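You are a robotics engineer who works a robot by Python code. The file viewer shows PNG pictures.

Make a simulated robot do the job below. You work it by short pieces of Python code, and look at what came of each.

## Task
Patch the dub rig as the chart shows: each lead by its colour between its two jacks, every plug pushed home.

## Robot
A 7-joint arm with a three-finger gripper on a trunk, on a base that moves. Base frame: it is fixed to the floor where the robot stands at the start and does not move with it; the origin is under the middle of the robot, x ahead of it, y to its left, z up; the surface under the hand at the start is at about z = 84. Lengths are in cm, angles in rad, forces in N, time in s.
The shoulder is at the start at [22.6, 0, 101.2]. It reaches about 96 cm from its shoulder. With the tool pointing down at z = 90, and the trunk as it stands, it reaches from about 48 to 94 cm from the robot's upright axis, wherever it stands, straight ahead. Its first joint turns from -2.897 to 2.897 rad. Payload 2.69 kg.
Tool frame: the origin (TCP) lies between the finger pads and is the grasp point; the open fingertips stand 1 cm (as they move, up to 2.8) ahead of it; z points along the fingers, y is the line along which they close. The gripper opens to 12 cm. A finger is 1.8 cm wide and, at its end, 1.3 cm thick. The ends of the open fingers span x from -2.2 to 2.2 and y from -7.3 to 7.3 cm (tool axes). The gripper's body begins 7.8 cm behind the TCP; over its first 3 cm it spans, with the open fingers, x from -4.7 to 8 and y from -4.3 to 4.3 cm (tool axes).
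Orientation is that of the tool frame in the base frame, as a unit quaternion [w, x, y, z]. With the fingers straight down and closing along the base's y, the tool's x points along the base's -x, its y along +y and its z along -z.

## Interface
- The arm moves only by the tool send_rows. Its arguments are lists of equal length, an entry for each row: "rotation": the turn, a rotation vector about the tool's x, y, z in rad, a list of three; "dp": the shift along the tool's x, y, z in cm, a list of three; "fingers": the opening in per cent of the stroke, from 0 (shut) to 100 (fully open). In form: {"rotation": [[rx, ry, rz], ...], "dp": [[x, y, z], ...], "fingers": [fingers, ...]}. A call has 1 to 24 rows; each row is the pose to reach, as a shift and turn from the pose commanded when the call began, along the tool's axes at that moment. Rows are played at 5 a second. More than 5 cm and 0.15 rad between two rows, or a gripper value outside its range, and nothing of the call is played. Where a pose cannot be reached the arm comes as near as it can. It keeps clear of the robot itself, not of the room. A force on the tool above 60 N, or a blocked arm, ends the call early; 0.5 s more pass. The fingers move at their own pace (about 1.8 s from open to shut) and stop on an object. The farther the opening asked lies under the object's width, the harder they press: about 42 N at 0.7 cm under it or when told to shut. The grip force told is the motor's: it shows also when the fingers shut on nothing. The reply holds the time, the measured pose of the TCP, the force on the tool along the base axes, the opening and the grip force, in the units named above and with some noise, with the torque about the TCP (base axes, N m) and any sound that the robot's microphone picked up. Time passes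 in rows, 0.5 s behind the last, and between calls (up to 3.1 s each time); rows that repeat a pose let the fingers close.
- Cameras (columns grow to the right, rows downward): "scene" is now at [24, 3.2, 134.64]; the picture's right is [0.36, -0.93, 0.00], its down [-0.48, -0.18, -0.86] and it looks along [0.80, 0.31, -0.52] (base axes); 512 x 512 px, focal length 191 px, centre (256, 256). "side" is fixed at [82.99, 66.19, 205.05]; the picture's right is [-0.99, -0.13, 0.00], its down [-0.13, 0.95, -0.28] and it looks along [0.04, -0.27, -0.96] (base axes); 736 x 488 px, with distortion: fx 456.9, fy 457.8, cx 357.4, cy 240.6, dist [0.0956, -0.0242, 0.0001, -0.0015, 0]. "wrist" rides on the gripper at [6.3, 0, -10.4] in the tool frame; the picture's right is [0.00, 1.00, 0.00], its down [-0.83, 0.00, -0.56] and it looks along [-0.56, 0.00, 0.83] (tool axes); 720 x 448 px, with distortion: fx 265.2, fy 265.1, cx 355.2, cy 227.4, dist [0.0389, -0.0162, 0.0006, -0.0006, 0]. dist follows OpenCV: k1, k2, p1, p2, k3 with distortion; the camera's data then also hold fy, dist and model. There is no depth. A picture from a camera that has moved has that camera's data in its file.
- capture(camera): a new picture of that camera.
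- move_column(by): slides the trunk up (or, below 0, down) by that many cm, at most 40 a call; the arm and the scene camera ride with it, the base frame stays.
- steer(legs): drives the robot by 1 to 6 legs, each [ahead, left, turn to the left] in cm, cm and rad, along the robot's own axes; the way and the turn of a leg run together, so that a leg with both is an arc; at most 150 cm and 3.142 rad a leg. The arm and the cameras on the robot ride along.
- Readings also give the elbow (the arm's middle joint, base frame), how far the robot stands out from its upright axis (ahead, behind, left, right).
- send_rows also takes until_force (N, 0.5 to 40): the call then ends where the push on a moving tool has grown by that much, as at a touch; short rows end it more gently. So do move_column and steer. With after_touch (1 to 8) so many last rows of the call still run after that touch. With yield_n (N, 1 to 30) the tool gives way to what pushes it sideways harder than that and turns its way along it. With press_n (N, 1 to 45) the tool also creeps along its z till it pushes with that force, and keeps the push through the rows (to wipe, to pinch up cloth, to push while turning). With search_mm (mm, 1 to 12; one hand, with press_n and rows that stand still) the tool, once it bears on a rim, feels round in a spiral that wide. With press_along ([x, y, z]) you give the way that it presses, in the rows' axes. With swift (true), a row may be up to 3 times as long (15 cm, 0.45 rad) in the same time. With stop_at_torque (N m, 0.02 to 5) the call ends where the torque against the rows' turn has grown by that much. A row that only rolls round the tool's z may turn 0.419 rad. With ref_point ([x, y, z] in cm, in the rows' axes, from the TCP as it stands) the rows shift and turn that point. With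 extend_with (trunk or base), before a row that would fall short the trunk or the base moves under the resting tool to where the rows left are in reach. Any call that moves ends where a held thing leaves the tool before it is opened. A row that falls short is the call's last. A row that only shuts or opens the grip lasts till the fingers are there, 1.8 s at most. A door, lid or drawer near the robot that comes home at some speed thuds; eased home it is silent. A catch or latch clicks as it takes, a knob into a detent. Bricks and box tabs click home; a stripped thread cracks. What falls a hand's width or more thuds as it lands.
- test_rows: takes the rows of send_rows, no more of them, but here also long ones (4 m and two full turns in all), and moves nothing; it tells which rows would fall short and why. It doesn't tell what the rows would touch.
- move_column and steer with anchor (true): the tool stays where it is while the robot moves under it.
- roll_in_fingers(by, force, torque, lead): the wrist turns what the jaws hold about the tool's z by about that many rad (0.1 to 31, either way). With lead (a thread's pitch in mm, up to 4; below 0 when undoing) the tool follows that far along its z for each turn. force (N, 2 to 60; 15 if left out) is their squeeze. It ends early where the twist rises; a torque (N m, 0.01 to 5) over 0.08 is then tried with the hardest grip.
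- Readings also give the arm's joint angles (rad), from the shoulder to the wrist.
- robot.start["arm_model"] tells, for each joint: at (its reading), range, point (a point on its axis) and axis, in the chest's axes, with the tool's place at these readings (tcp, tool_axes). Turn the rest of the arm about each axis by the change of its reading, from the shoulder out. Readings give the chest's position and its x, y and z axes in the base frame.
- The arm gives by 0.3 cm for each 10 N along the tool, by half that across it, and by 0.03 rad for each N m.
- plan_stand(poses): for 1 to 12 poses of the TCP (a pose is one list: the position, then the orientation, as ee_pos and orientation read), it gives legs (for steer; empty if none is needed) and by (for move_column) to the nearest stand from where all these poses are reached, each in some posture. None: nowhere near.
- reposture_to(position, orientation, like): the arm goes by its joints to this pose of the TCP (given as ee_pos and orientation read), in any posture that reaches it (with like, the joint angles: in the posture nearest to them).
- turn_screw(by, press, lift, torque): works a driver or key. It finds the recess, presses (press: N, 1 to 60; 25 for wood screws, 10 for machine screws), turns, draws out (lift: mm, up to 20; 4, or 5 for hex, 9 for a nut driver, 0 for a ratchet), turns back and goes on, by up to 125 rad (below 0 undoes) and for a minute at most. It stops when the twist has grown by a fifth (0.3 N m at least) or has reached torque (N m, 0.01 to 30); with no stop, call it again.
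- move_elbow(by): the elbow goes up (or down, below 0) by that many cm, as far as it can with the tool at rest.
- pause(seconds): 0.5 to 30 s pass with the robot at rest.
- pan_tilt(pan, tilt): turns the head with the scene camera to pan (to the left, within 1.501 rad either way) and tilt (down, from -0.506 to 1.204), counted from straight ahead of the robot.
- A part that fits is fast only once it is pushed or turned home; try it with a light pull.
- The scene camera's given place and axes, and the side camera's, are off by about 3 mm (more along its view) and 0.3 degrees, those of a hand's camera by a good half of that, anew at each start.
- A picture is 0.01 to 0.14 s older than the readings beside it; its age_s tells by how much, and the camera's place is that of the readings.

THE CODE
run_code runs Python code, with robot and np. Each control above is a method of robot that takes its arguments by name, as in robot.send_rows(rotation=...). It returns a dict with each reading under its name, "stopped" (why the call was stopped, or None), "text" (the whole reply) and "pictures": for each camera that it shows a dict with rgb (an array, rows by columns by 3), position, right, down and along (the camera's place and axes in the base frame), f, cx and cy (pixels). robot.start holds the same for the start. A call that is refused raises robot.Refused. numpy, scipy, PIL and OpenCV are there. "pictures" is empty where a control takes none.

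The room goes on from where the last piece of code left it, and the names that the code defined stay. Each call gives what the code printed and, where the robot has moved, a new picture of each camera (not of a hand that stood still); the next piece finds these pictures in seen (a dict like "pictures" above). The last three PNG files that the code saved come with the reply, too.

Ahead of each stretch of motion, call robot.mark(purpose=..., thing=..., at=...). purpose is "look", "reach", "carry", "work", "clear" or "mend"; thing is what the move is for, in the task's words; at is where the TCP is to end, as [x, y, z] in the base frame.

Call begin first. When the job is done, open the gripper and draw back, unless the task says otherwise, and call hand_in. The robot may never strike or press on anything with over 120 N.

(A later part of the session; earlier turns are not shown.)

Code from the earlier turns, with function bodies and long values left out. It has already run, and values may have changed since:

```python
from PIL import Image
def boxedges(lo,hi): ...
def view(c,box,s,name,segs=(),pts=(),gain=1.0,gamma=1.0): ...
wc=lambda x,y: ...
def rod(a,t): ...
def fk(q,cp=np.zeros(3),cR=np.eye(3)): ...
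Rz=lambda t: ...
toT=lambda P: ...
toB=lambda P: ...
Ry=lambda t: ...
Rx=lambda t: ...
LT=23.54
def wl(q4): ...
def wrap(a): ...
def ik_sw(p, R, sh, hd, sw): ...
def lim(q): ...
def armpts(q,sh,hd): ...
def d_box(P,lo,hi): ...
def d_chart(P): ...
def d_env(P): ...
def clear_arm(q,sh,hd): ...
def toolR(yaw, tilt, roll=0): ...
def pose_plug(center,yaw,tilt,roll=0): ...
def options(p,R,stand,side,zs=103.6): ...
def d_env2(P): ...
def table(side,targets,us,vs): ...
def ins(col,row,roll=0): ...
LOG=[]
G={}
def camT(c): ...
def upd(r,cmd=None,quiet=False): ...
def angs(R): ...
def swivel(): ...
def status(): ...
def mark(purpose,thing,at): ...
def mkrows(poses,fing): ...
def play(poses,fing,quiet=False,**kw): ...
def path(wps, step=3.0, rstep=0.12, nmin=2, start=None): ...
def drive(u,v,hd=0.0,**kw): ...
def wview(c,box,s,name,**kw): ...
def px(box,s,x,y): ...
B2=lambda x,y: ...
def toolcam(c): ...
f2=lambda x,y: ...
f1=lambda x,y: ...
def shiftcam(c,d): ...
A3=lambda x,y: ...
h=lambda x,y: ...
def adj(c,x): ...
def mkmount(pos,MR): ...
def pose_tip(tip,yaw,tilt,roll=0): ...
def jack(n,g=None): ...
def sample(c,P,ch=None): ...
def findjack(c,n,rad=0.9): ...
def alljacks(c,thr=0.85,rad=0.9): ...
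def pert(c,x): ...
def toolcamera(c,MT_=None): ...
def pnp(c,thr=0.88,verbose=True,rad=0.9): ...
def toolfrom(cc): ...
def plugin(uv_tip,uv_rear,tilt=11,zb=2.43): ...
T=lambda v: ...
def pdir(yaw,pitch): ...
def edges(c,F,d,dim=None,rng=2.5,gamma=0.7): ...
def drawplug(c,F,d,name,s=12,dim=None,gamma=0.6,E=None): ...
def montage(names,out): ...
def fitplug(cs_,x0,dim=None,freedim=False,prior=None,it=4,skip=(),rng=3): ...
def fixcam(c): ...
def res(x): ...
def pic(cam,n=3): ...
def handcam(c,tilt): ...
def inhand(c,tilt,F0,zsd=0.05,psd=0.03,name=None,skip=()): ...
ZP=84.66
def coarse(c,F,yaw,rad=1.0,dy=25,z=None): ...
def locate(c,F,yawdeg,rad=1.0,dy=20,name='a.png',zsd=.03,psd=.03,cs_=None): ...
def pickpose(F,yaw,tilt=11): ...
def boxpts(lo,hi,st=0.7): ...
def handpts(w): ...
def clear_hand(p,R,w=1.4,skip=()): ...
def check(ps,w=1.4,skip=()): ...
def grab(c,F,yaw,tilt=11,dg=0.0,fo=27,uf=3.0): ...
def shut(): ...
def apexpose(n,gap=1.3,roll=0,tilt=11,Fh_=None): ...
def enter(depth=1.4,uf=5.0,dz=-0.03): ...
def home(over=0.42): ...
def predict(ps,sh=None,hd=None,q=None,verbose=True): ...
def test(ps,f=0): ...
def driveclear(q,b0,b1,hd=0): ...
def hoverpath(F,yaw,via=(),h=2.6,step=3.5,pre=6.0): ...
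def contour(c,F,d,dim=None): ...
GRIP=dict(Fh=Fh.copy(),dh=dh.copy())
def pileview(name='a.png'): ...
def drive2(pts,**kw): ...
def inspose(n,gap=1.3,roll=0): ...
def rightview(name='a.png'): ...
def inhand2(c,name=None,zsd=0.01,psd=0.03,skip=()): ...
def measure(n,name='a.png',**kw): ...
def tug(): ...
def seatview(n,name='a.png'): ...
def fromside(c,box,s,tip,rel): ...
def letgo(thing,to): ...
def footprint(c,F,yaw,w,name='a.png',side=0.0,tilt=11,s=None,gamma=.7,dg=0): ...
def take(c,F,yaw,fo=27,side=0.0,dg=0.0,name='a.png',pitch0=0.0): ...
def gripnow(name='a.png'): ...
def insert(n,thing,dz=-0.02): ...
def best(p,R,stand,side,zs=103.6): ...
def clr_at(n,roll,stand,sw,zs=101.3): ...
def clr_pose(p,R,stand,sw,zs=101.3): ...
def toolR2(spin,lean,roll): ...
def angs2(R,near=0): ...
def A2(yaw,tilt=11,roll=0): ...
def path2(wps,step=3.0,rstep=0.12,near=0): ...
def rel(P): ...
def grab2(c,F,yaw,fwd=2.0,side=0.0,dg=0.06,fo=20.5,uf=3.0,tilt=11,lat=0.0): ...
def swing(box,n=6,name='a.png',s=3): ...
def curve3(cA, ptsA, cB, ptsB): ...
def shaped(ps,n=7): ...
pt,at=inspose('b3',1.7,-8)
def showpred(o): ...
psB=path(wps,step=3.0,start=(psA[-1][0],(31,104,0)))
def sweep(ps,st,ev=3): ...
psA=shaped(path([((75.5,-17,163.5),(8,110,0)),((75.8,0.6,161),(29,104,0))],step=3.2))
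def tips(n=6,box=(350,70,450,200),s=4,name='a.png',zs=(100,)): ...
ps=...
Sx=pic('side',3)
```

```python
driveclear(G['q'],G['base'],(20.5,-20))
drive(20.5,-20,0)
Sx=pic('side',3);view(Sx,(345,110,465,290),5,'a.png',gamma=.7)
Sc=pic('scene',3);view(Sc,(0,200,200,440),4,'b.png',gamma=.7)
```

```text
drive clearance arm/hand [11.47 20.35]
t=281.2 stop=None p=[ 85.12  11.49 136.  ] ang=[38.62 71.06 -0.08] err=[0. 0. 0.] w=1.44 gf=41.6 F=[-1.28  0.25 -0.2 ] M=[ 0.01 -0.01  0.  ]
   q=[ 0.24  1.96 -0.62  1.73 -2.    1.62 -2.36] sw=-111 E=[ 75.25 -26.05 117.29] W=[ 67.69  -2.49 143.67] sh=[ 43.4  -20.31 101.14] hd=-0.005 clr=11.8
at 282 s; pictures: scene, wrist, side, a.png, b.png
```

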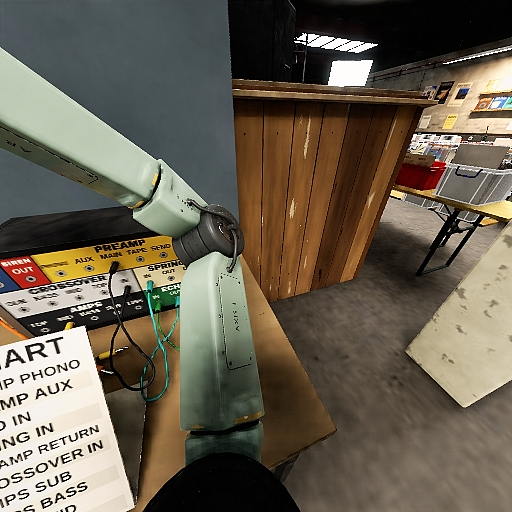

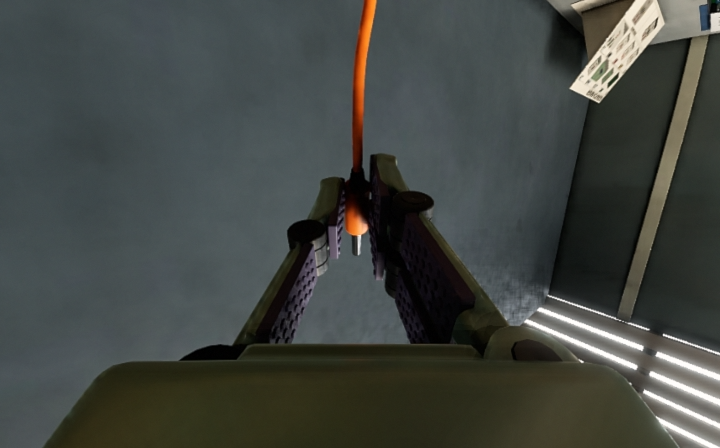

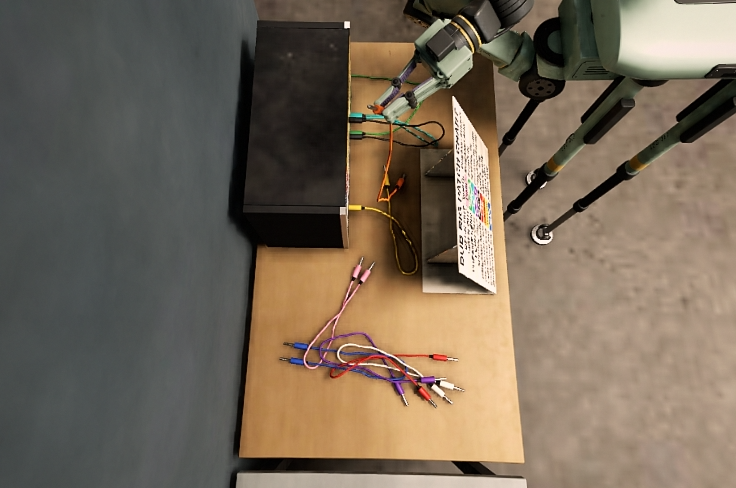

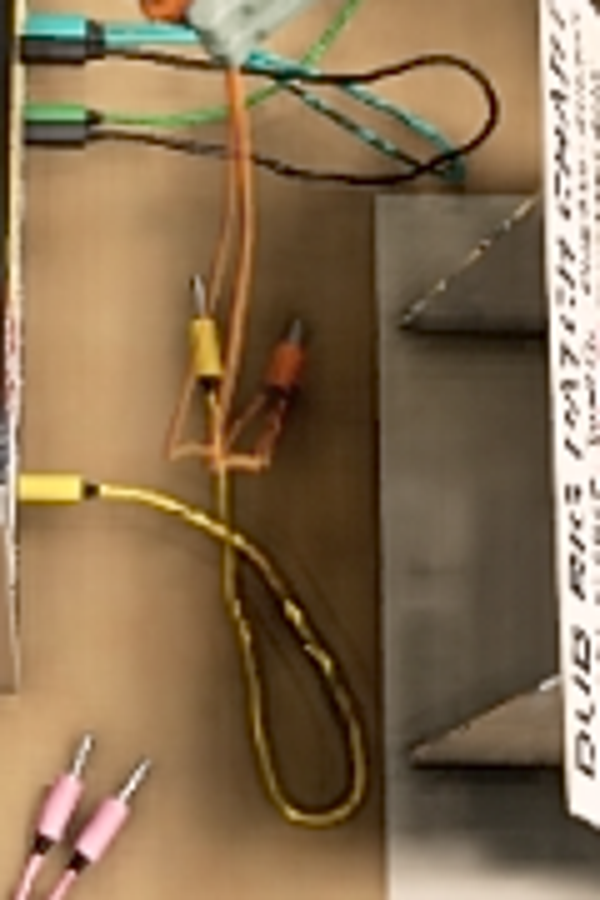

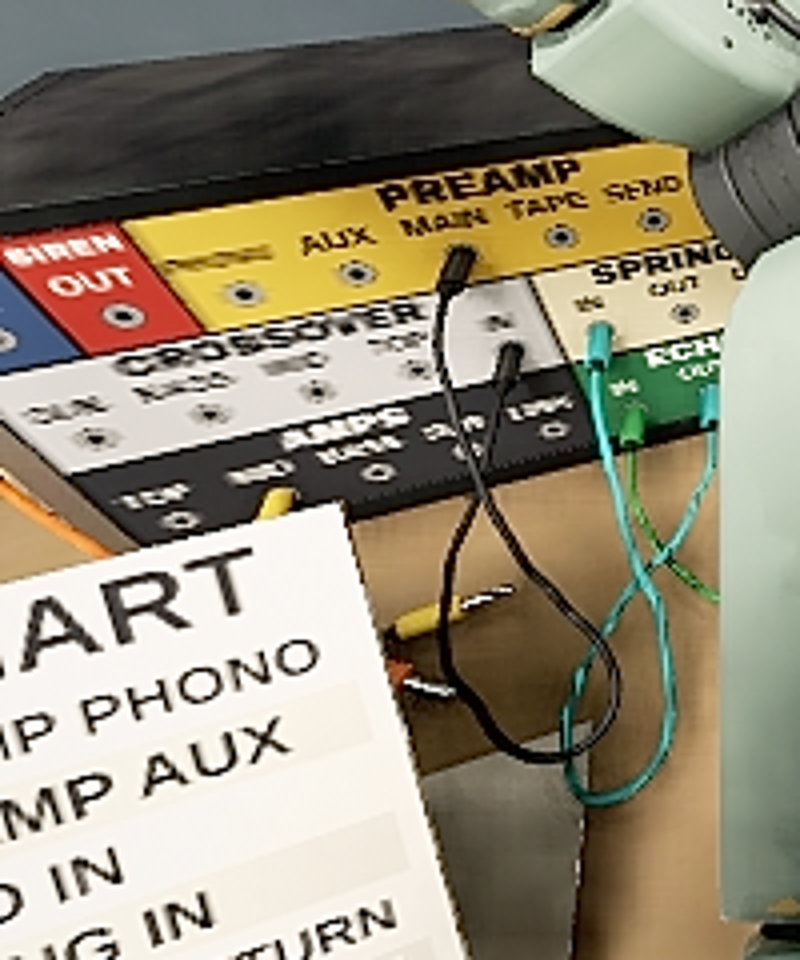

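```python
wps=[((82,18,131),(40,60,-1)),((81.5,25,123),(36,44,-4)),((84.5,23,111),(18,25,-8)),((85.3,13,98.5),(4,17.5,-9)),(pt,at)]
ps=path(wps,step=2.8)
check(ps);o=predict(ps);showpred(o);test(ps,0)
```

```text
n 23 {'rig': (5.0, 22), 'chart': (4.2, 16), 'b2': (2.7, 21), 'wrist-chart': 9.9}
pred q_end [ 0.29  1.39 -1.12  2.   -1.88  1.93 -1.59] sw [-109, -103, -100, -103, -106, -111, -114, -114] -114 min clr 0.9 min lim 0.02
sw [-109, -108, -105, -103, -102, -100, -100, -100, -102, -103, -105, -106, -106, -108, -109, -111, -112, -114, -114, -114, -114, -114, -114]
clr [11.5, 10.5, 9.5, 8.2, 6.9, 5.5, 3.9, 2.8, 1.9, 1.2, 0.9, 1.0, 1.8, 2.8, 3.9, 4.3, 4.6, 4.9, 5.0, 5.0, 4.9, 4.6, 4.4]
q5 [-2.0, -2.0, -1.9, -1.9, -1.9, -1.9, -1.9, -1.8, -1.8, -1.8, -1.8, -1.8, -1.8, -1.8, -1.8, -1.8, -1.8, -1.8, -1.8, -1.8, -1.8, -1.9, -1.9]
lim [0.2, 0.19, 0.17, 0.16, 0.16, 0.15, 0.16, 0.17, 0.19, 0.15, 0.12, 0.09, 0.09, 0.08, 0.06, 0.04, 0.03, 0.02, 0.03, 0.05, 0.06, 0.07, 0.08]
every row is in reach
at 282 s; pictures: scene, wrist, side
```

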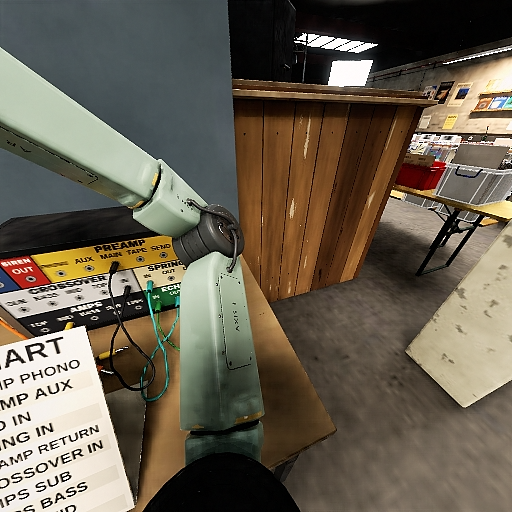

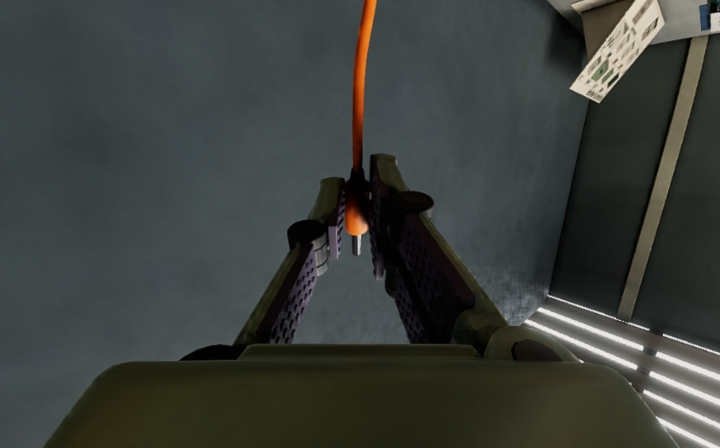

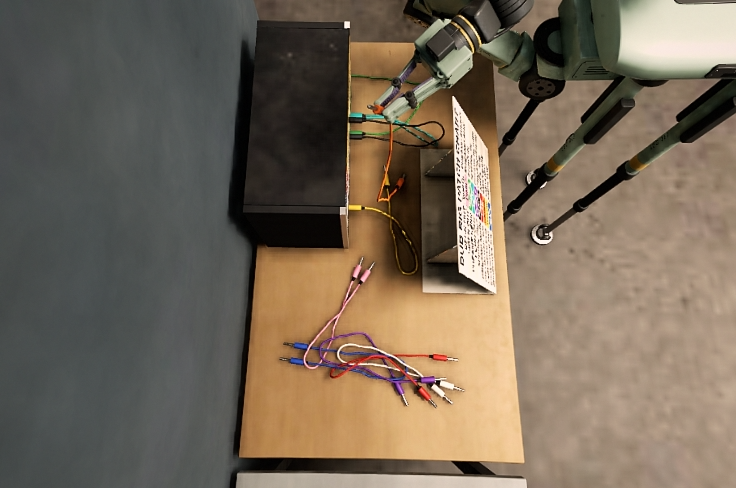

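```python
r=robot.move_elbow(by=5.0);upd(r,(G['pc'],G['Rc']))
ps=path(wps,step=2.8)
o=predict(ps);showpred(o);test(ps,0)
```

```text
t=282.8 stop=None p=[ 85.1   11.48 136.04] ang=[38.56 71.03  0.01] err=[-0.01 -0.01  0.04] w=1.44 gf=41.5 F=[0.64 1.13 0.1 ] M=[-0.01  0.    0.02]
   q=[ 0.46  2.12 -0.74  1.73 -1.78  1.38 -2.28] sw=-91 E=[ 70.74 -31.35 122.11] W=[ 67.71  -2.49 143.71] sh=[ 43.4  -20.34 101.13] hd=-0.005 clr=12.5
pred q_end [ 0.41  1.76 -1.38  2.   -1.61  1.54 -1.52] sw [-90, -88, -87, -87, -87, -87, -87, -87] -87 min clr 4.4 min lim 0.02
sw [-90, -88, -88, -88, -88, -87, -87, -87, -87, -87, -87, -87, -87, -87, -87, -87, -87, -87, -87, -87, -87, -87, -87]
clr [12.5, 12.5, 12.5, 12.1, 10.5, 9.2, 7.5, 6.3, 5.7, 5.1, 4.7, 4.5, 4.7, 5.4, 6.0, 6.0, 6.0, 5.8, 5.5, 5.0, 4.7, 4.4, 4.4]
q5 [-1.8, -1.7, -1.7, -1.7, -1.7, -1.7, -1.7, -1.7, -1.6, -1.6, -1.6, -1.5, -1.5, -1.5, -1.5, -1.5, -1.5, -1.5, -1.5, -1.5, -1.6, -1.6, -1.6]
lim [0.03, 0.02, 0.02, 0.03, 0.03, 0.02, 0.03, 0.04, 0.06, 0.08, 0.1, 0.13, 0.16, 0.19, 0.22, 0.24, 0.26, 0.29, 0.32, 0.34, 0.37, 0.39, 0.4]
every row is in reach
at 283 s; pictures: scene, wrist, side
```

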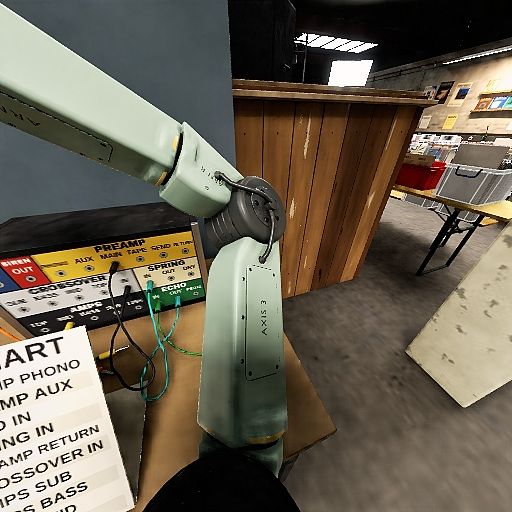

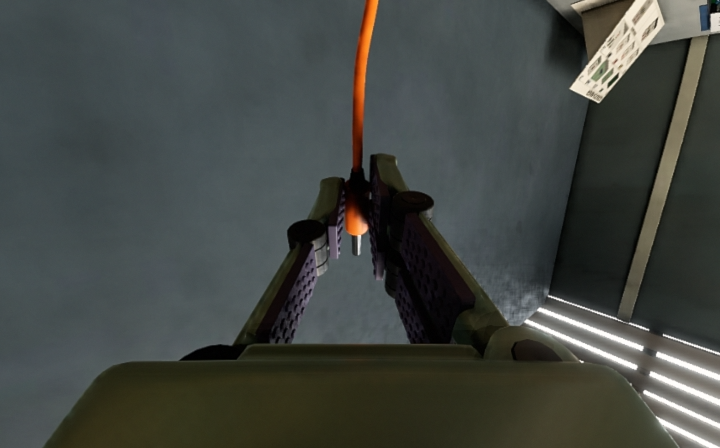

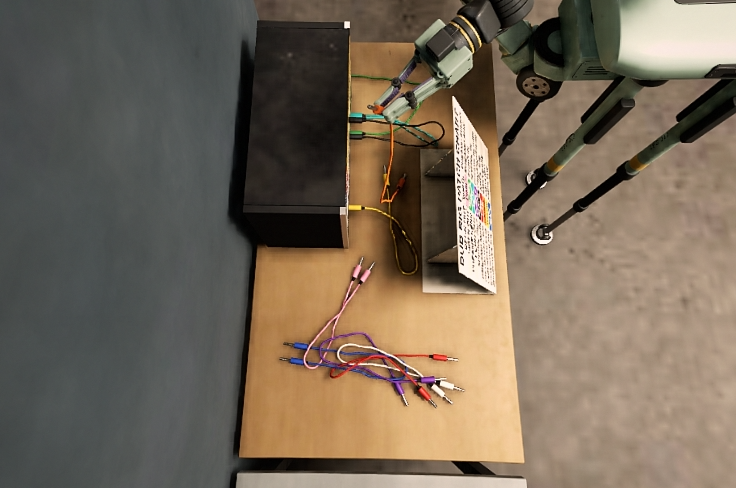

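```python
ps=path([((82,18,131),(40,60,-1)),((81.5,25,123),(36,44,-4)),((84,24,113),(21,28,-8))],step=2.8)
play(ps,0)
Sx=pic('side',3);view(Sx,(345,130,465,310),5,'a.png',gamma=.7)
```

```text
t=285.9 stop=None p=[ 83.99  23.95 112.87] ang=[20.83 27.75 -8.02] err=[-0.01 -0.05 -0.13] w=1.44 gf=41.8 F=[ 0.47 -0.26  0.  ] M=[ 0.03 -0.06  0.03]
   q=[-0.11  1.91 -1.06  1.45 -1.71  1.82 -1.92] sw=-99 E=[ 76.47 -13.73 114.79] W=[ 75.    17.16 133.56] sh=[ 43.58 -20.37 101.27] hd=-0.005 clr=2.3
    {"joints allow a turn about the tool's z of": [4.887, -1.047]}
at 286 s; pictures: scene, wrist, side, a.png
```

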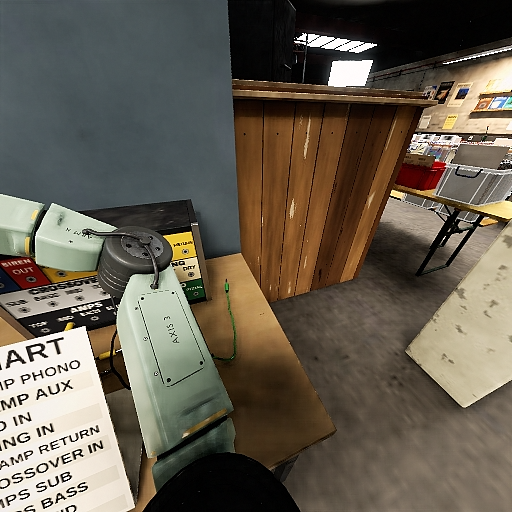

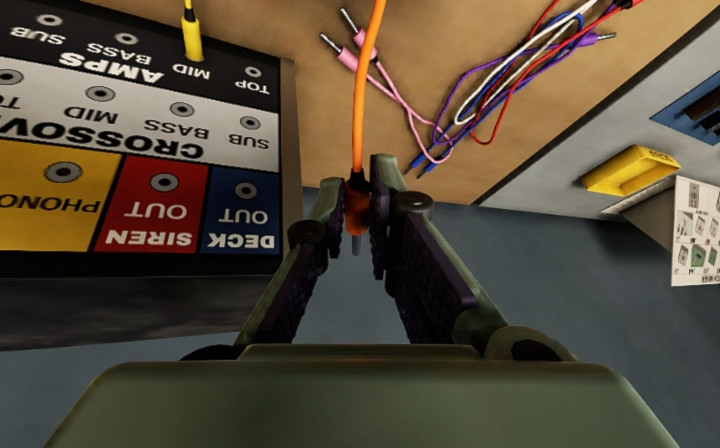

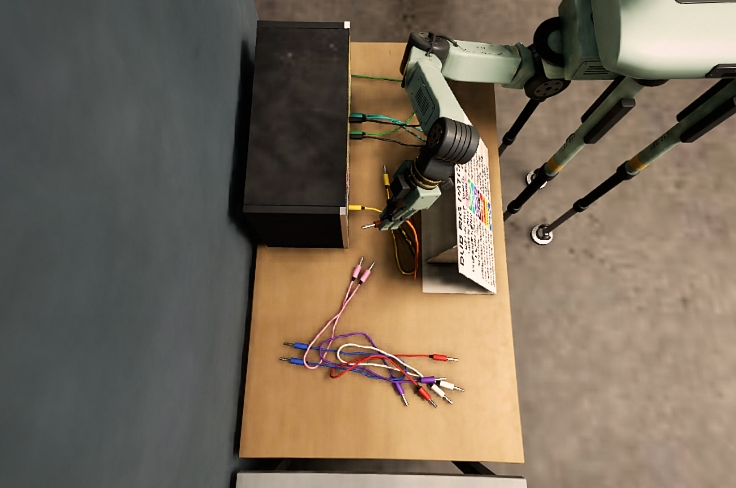

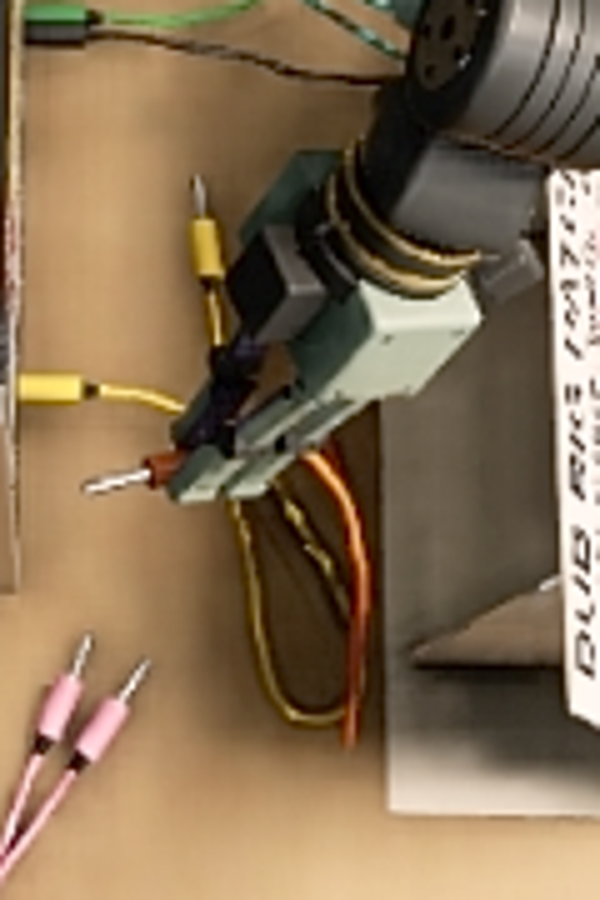

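```python
ps=path([((85.2,18,105),(10,20,-9)),((85.4,11,96.5),(2,17,-9)),(pt,at)],step=2.8)
check(ps);o=predict(ps);sweep(ps,(20.9,-20.3),2)
play(ps,0)
measure('b3',skip=('bs',))
```

```text
n 12 {'rig': (5.0, 11), 'chart': (4.3, 5), 'b2': (2.8, 10), 'wrist-chart': 9.9}
pred q_end [ 0.35  1.53 -1.23  2.   -1.77  1.78 -1.54] sw [-99, -102, -103, -103, -103, -103] -103 min clr 2.6 min lim 0.14
0 [ 84.  23. 112.]   -     6.0   4.1   2.3   0.8   -     -  
2 [ 85.  20. 108.]   -     7.4   5.8   4.5   3.3   -     -  
4 [ 85.  17. 104.]   8.5   7.2   6.1   5.2   4.6   -     -  
6 [ 85.  14. 100.]   7.5   6.6   5.8   5.2   5.0   -     -  
8 [85. 10. 96.]   5.8   5.3   5.0   4.9   5.0   -     -  
10 [86.  8. 92.]   4.3   4.3   4.5   4.8   4.9   -     -  
t=288.8 stop=None p=[85.54  7.56 90.64] ang=[-0.02 16.04 -7.86] err=[-0.09  0.02  0.12] w=1.44 gf=41.5 F=[-0.1   0.82  0.1 ] M=[ 0.03 -0.02 -0.02]
   q=[ 0.39  1.66 -1.31  2.   -1.67  1.65 -1.52] sw=-94 E=[ 77.81 -31.04 105.03] W=[ 79.18   4.25 112.87] sh=[ 43.5  -20.31 101.06] hd=-0.005 clr=4.6
    {"joints allow a turn about the tool's z of": [4.538, -1.396]}
pnp ['b1', 'b3', 'b5'] corr [0.02 0.05 0.06] [-0.02 -0.01  0.01] rms px 0.01
in hand: F [-2.57 -0.03  2.9 ] yaw,pitch [-0.36 -5.  ] was [-2.54 -0.02  2.9 ] [-0.42 -5.38] rms 0.2
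tool [85.48  7.64 90.5 ] [ 0.31 16.24 -8.07] jack-apex [ 1.82 -0.13  0.01] plug yaw,pitch [-0.08  0.18]
at 289 s; pictures: scene, wrist, side, a.png
```

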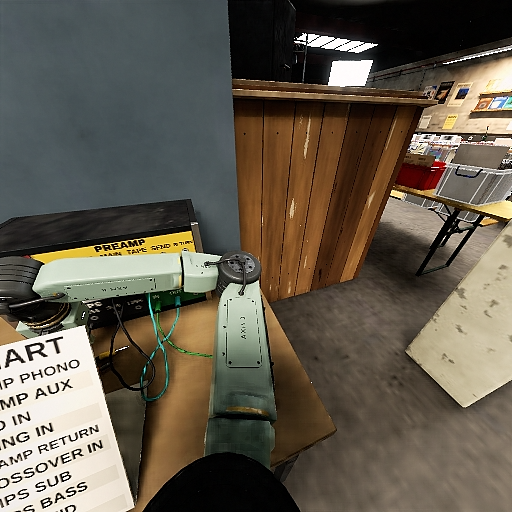

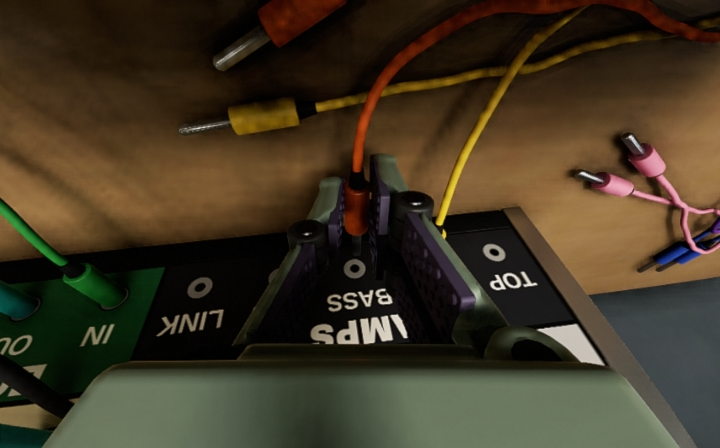

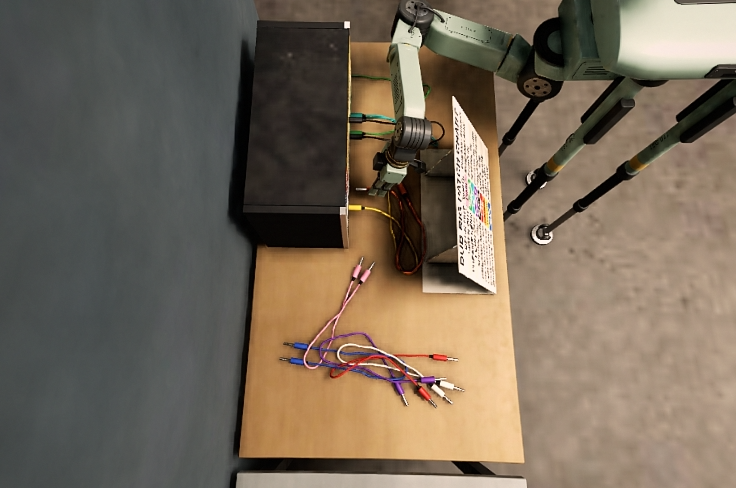

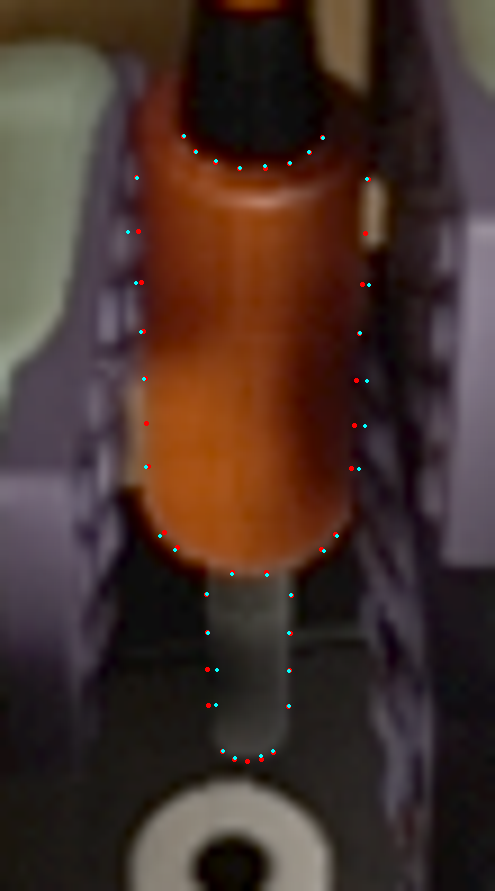

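```python
insert('b3','orange lead, first plug into AMPS BASS')
status()
Sx=pic('side',3);view(Sx,(345,130,465,310),5,'b.png',gamma=.6)
```

```text
enter: stopped None depth 1.09 F [-1.39  1.88  2.4 ] M [ 0.03 -0.08  0.08] None
home: stopped None short -0.15 F [-10.82   1.29   2.1 ] M [0.04 0.12 0.06] heard snap
tug: F [1.89 3.2  1.3 ] moved -0.02 None
barrel front - jack [-0.   -0.    0.04]
t=293.6 stop=None p=[90.5   7.49 90.7 ] ang=[ 0.14 16.2  -8.07] err=[0.2  0.08 0.19] w=1.44 gf=41.6 F=[1.89 3.2  1.3 ] M=[ 0.11 -0.    0.18]
   q=[ 0.39  1.66 -1.33  1.86 -1.69  1.61 -1.66] sw=-94 E=[ 77.96 -30.72 105.1 ] W=[ 83.83   4.07 113.07] sh=[ 43.53 -20.35 101.18] hd=-0.001 clr=3.9
    {"joints allow a turn about the tool's z of": [4.712, -1.222]}
at 294 s; pictures: scene, wrist, side, a.png, b.png
```

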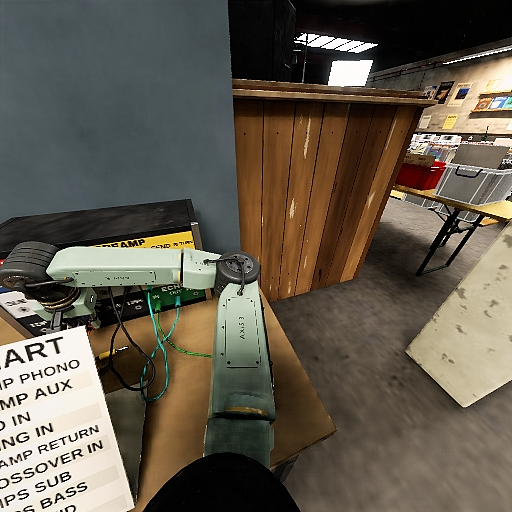

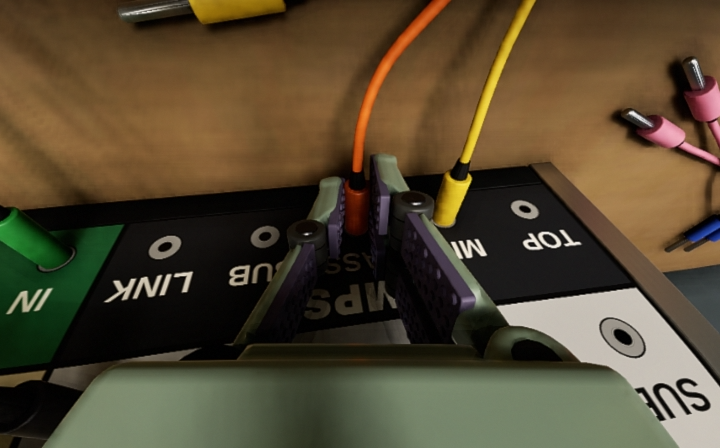

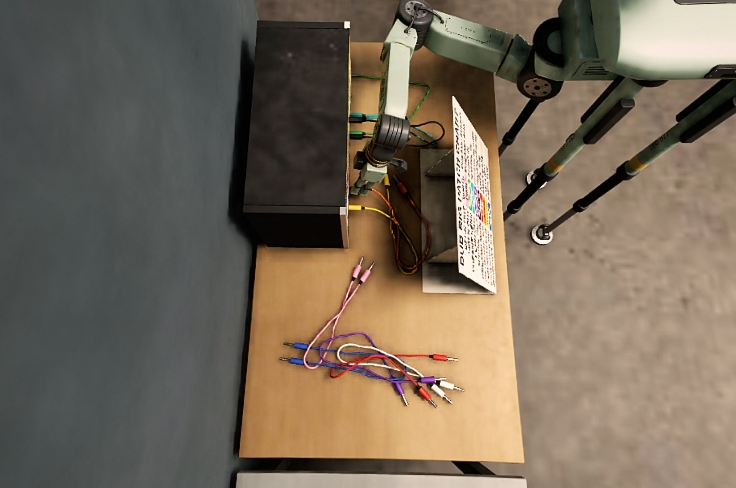

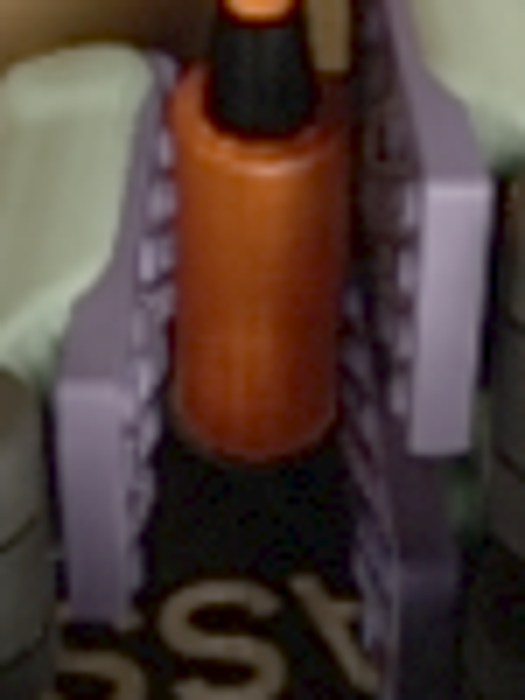

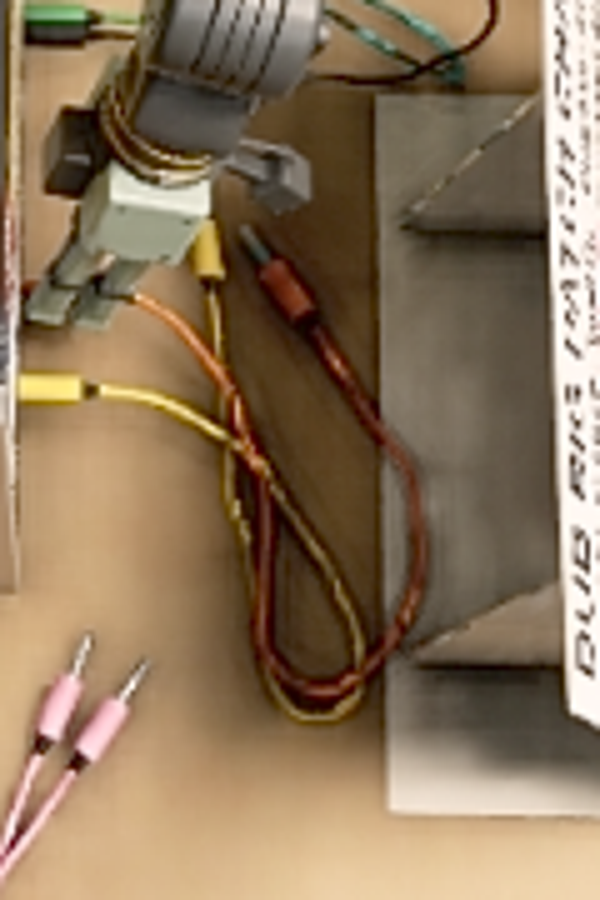

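```python
FO2,yO2=fromside(Sx,(345,130,465,310),5,(245,228),(313,335));print(FO2,yO2)
pg,_=pickpose(FO2,yO2)
letgo('orange lead, first plug',G['pc']+[-2,0,5])
p=G['pc'].copy()
ps,pg=hoverpath(FO2,yO2,via=[(p+[-1,-.2,2],(0,15.5,-8)),((85,7,96),(-25,12,-4))],h=2.8,pre=3.2,step=2.8)
check(ps[2:],3.0);o=predict(ps)
mark('reach','orange lead, second plug',pg)
play(ps,[27]*5+[22]*(len(ps)-5))
Wh=pic('wrist',4)
F,y=locate(Wh,FO2,yO2,rad=.8,psd=.2,zsd=.05)
footprint(Wh,F,y,2.6,'b.png',gamma=.55)
```

```text
[79.53  4.62 84.66] -59.52318246760464
n 11 {'rig': (2.8, 0), 'chart': (3.0, 8), 't5': (5.1, 0), 'b2': (4.5, 0), 'b3': (3.4, 0), 'wrist-chart': 6.7}
pred q_end [ 0.23  1.84 -1.44  1.94 -1.34  1.77 -0.38] sw [-94, -93, -90, -87, -84, -81, -81] -81 min clr 1.2 min lim 0.16
t=297.5 stop=None p=[77.82  7.3  90.02] ang=[-59.53  11.24  -0.06] err=[-0.14  0.01  0.09] w=2.6 gf=0.0 F=[-0.48 -0.65  0.9 ] M=[ 0.07 -0.03 -0.03]
   q=[ 0.23  1.85 -1.45  1.94 -1.33  1.76 -0.38] sw=-80 E=[ 77.9  -24.97 111.6 ] W=[ 75.7   11.11 113.01] sh=[ 43.59 -20.35 101.12] hd=-0.001 clr=1.2
    {"joints allow a turn about the tool's z of": [3.491, -2.618]}
plug F [79.58  4.39 84.77] yaw,pitch [-56.86  -2.73] rms 0.39
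at 297 s; pictures: scene, wrist, side, a.png, b.png
```

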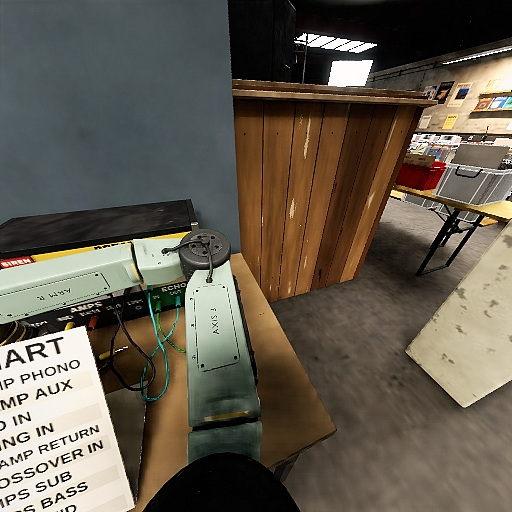

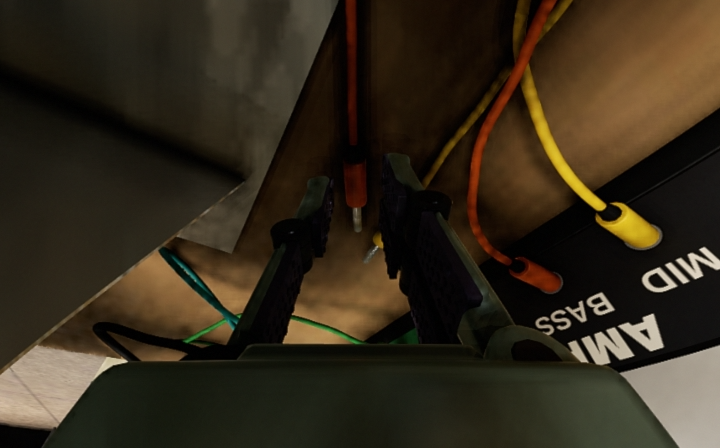

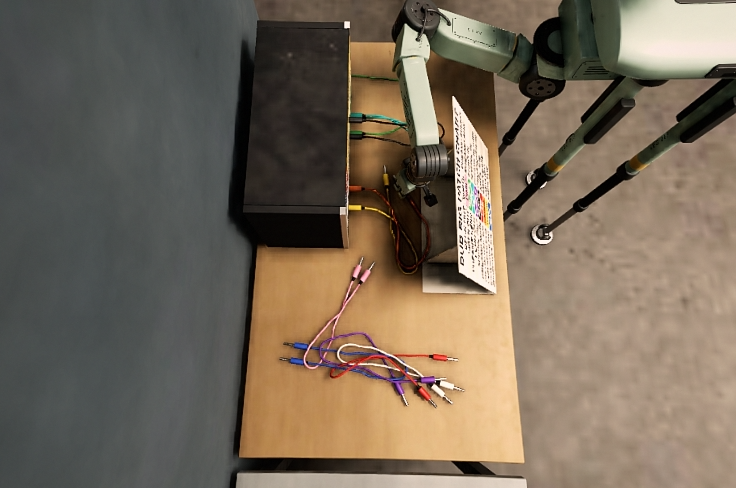

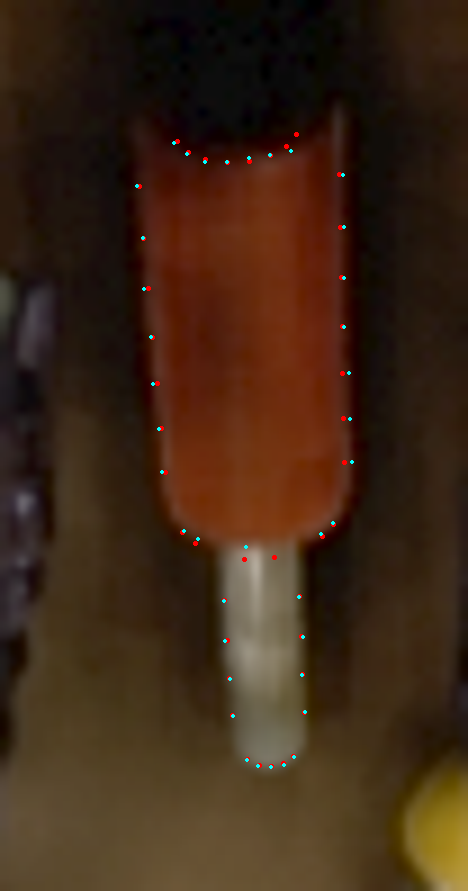

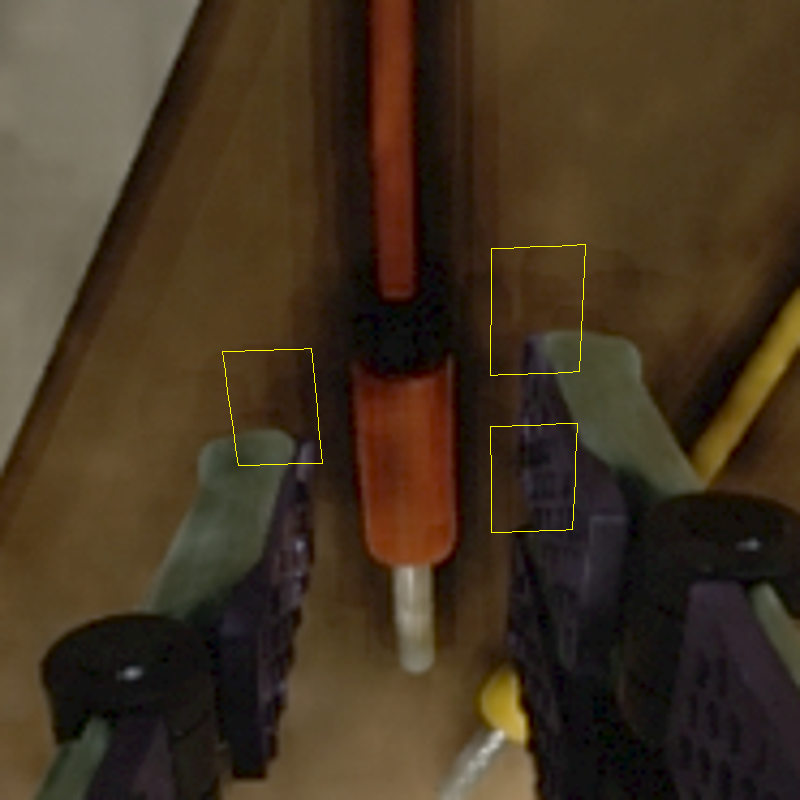

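```python
G['colour']=False
x,sd,E,rms=fitplug([Wh],[*F,np.radians(y),np.radians(-3)],prior=lambda t:[(t[2]-ZP)/.01,t[4]/.2],rng=2)
G['colour']=True
print(x[:3],np.degrees(x[3:5]),sd,rms)
drawplug(Wh,x[:3],pdir(*x[3:5]),'a.png',E=E[0])
F,y,pit=x[:3],float(np.degrees(x[3])),float(np.degrees(x[4]))
for tl in (11,7,5):
    pg,Rg=pickpose(F,y,tl);print(tl,pg,pg-LT*Rg[:,2],clr_pose(pg,Rg,(21,-20.3,0),-80))
```

```text
[79.58  4.39 84.66] [-56.95   0.01] [0.01 0.01 0.01 0.   0.  ] 0.388384612167386
11 [77.89  6.99 87.13] [ 75.44  10.75 110.24] (9.0, 1.5, 0.29, 0.24)
7 [77.99  6.83 87.13] [ 76.42   9.24 110.49] (9.4, 2.4, 0.34, 0.29)
5 [78.04  6.75 87.13] [ 76.92   8.47 110.58] (9.7, 2.9, 0.34, 0.31)
at 297 s; pictures: a.png
```

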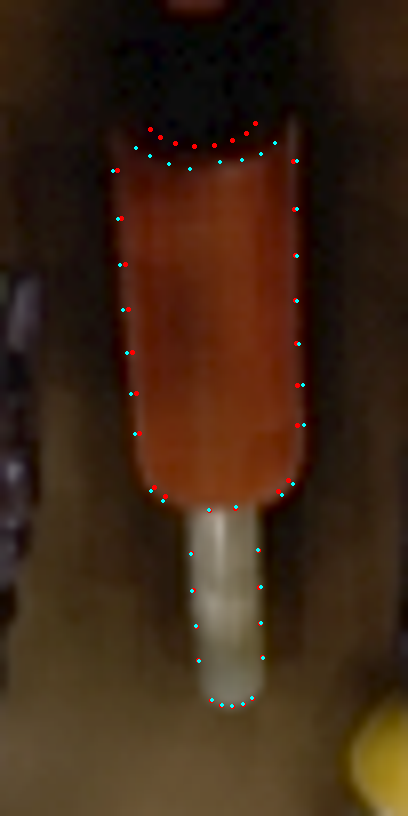

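```python
Sx=pic('side',4);bx=(390,110,490,220)
segs=[((69.3,-6.9,111),(69.3,35.5,111),(255,0,0))]+[((u_,0,113),(u_,20,113),(0,255,255)) for u_ in (70,71,72,75.7,80)]
view(Sx,bx,9,'a.png',segs,gamma=.8)
```

```text
at 297 s; pictures: a.png
```

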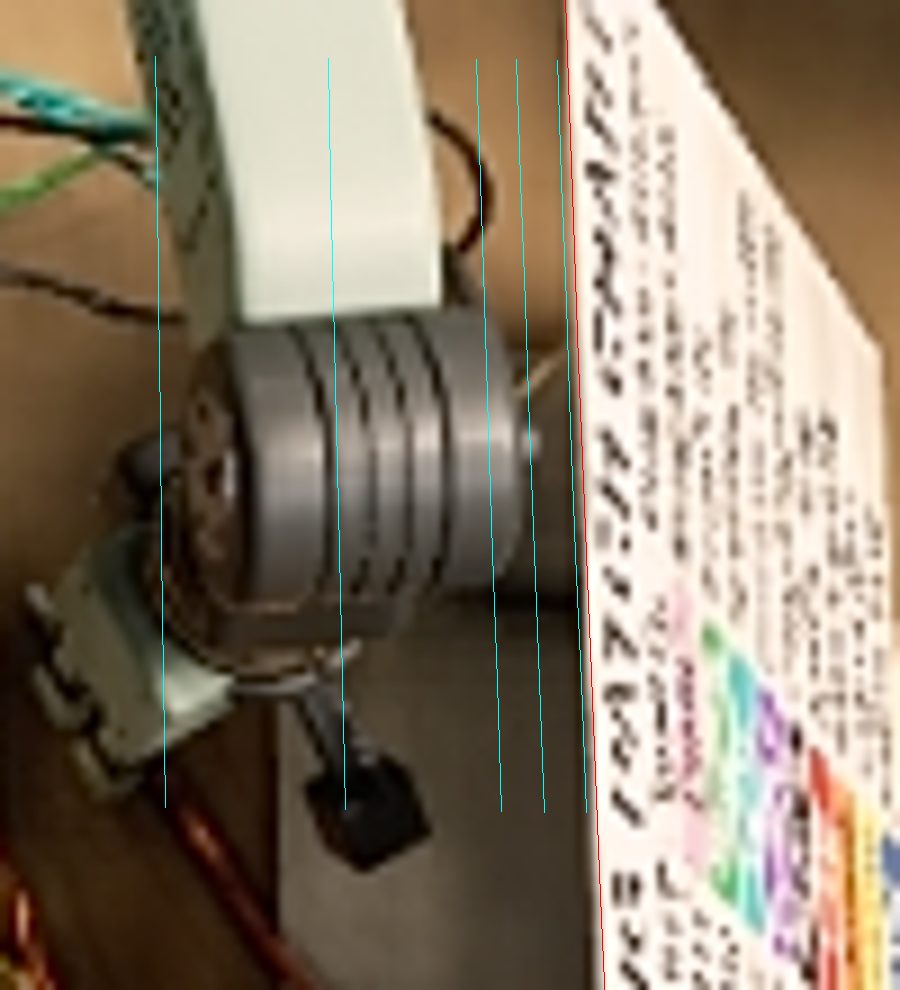

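```python
y2=-62.5;C=F-2.4*pdir(np.radians(y),0);F2=C+2.4*pdir(np.radians(y2),0)
G['colour']=False
ok=take(Wh,F2,y2,fo=22,dg=0.06)
G['colour']=True
print(ok,GRIP)
pt,at=inspose('m2',1.7,-4)
p=G['pc'].copy()
ps=path([(p+[0.5,0.2,2.5],(-62,11,0)),((81.5,10,96.5),(-36,11,-1)),((84.3,12.6,99.2),(-7,11,-3.5)),(pt,at)],step=2.5)
check(ps);predict(ps);print(pt,at)
```

```text
delta [ 0.04 -0.22 -2.76]
touch [77.91  6.92 87.17] [-0.39 -0.76  1.1 ]
t=301.6 stop=None p=[77.91  6.92 87.14] ang=[-62.91  10.68   0.29] err=[0.  0.  0.1] w=1.43 gf=41.6 F=[ 0.02 -0.71  2.7 ] M=[-0.03  0.02  0.01]
   q=[ 0.24  1.82 -1.5   1.96 -1.37  1.72 -0.33] sw=-80 E=[ 78.25 -25.15 110.27] W=[ 76.09  10.96 110.24] sh=[ 43.58 -20.36 101.13] hd=-0.001 clr=1.3
    {"joints allow a turn about the tool's z of": [3.316, -2.618]}
in hand: F [-2.61 -0.01  2.91] yaw,pitch [-0.57 -0.42] dz 0.0 rms 0.24
True {'Fh': array([-2.61, -0.01,  2.91]), 'dh': array([-0.98, -0.01,  0.2 ])}
n 12 {'rig': (4.8, 11), 'chart': (3.4, 7), 'wrist-chart': 6.8}
pred q_end [ 0.17  1.84 -1.27  1.67 -1.46  1.76 -1.6 ] sw [-80, -80, -80, -83, -86, -89] -89 min clr 1.3 min lim 0.2
[85.75 13.26 99.01] (0, 11.423611800031619, -4)
at 302 s; pictures: scene, wrist, side, a.png
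```

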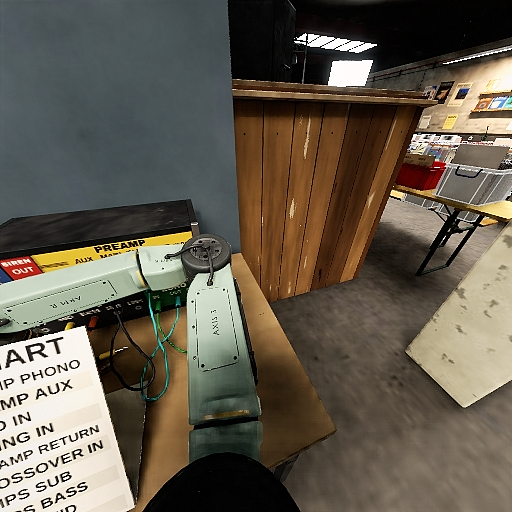

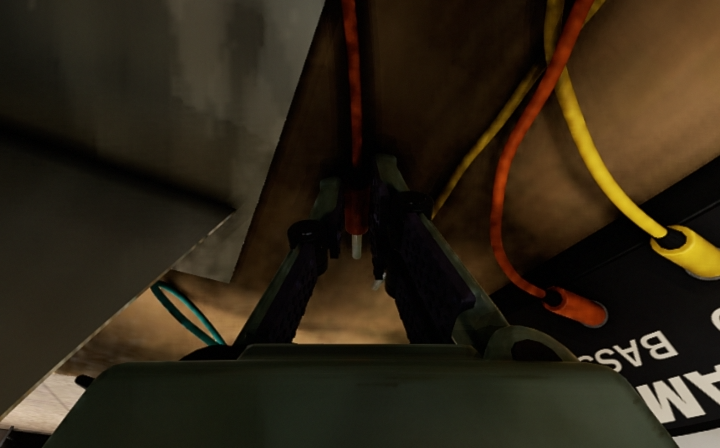

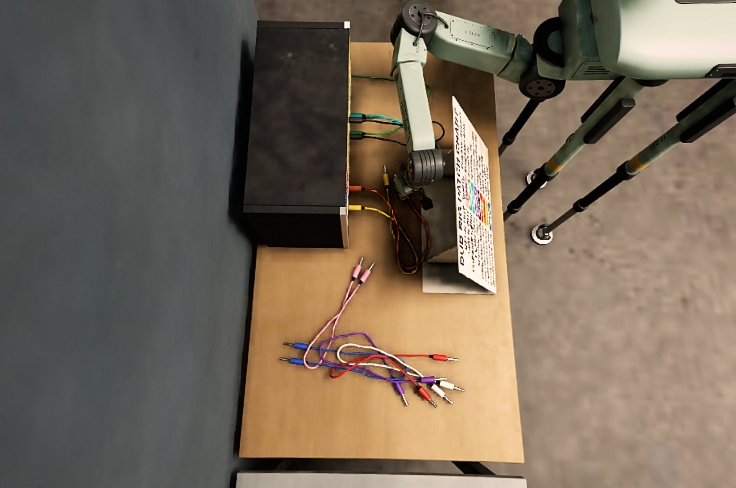

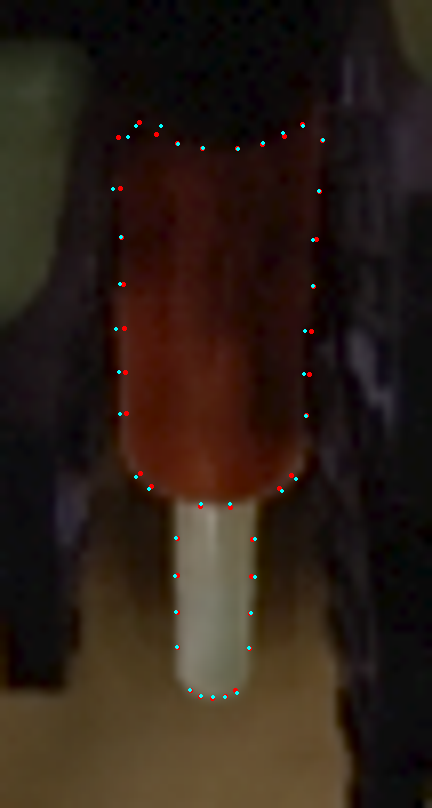

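```python
ps=path([(p+[1.0,0.2,2.5],(-62,11,0)),((82.3,10,96),(-38,11,-1)),((84.8,12.6,99.2),(-8,11,-3.5)),(pt,at)],step=2.5)
check(ps)
mark('carry','orange lead, second plug to CROSSOVER BASS',pt)
play(ps,0)
measure('m2',skip=('bs',))
```

```text
n 13 {'rig': (4.8, 12), 'chart': (4.2, 8), 'b3': (5.4, 3), 'wrist-chart': 7.0}
t=304.7 stop=None p=[85.74 13.26 99.08] ang=[-0.18 11.62 -4.05] err=[-0.01  0.01  0.07] w=1.43 gf=41.7 F=[ 0.41 -0.75 -0.4 ] M=[0.04 0.07 0.  ]
   q=[ 0.18  1.86 -1.29  1.67 -1.45  1.74 -1.6 ] sw=-88 E=[ 77.91 -23.05 112.23] W=[ 81.15  11.64 121.97] sh=[ 43.59 -20.35 101.12] hd=-0.001 clr=6.4
    {"joints allow a turn about the tool's z of": [4.538, -1.396]}
pnp ['b4', 'b5', 'm4'] corr [ 0.05  0.02 -0.04] [ 0.02 -0.05  0.01] rms px 0.04
in hand: F [-2.59 -0.04  2.91] yaw,pitch [-0.61 -0.41] was [-2.61 -0.01  2.91] [-0.57 -0.42] rms 0.29
tool [85.68 13.37 98.99] [ 0.29 11.76 -4.14] jack-apex [ 1.78 -0.12 -0.02] plug yaw,pitch [-0.34  0.31]
at 305 s; pictures: scene, wrist, side, a.png
```

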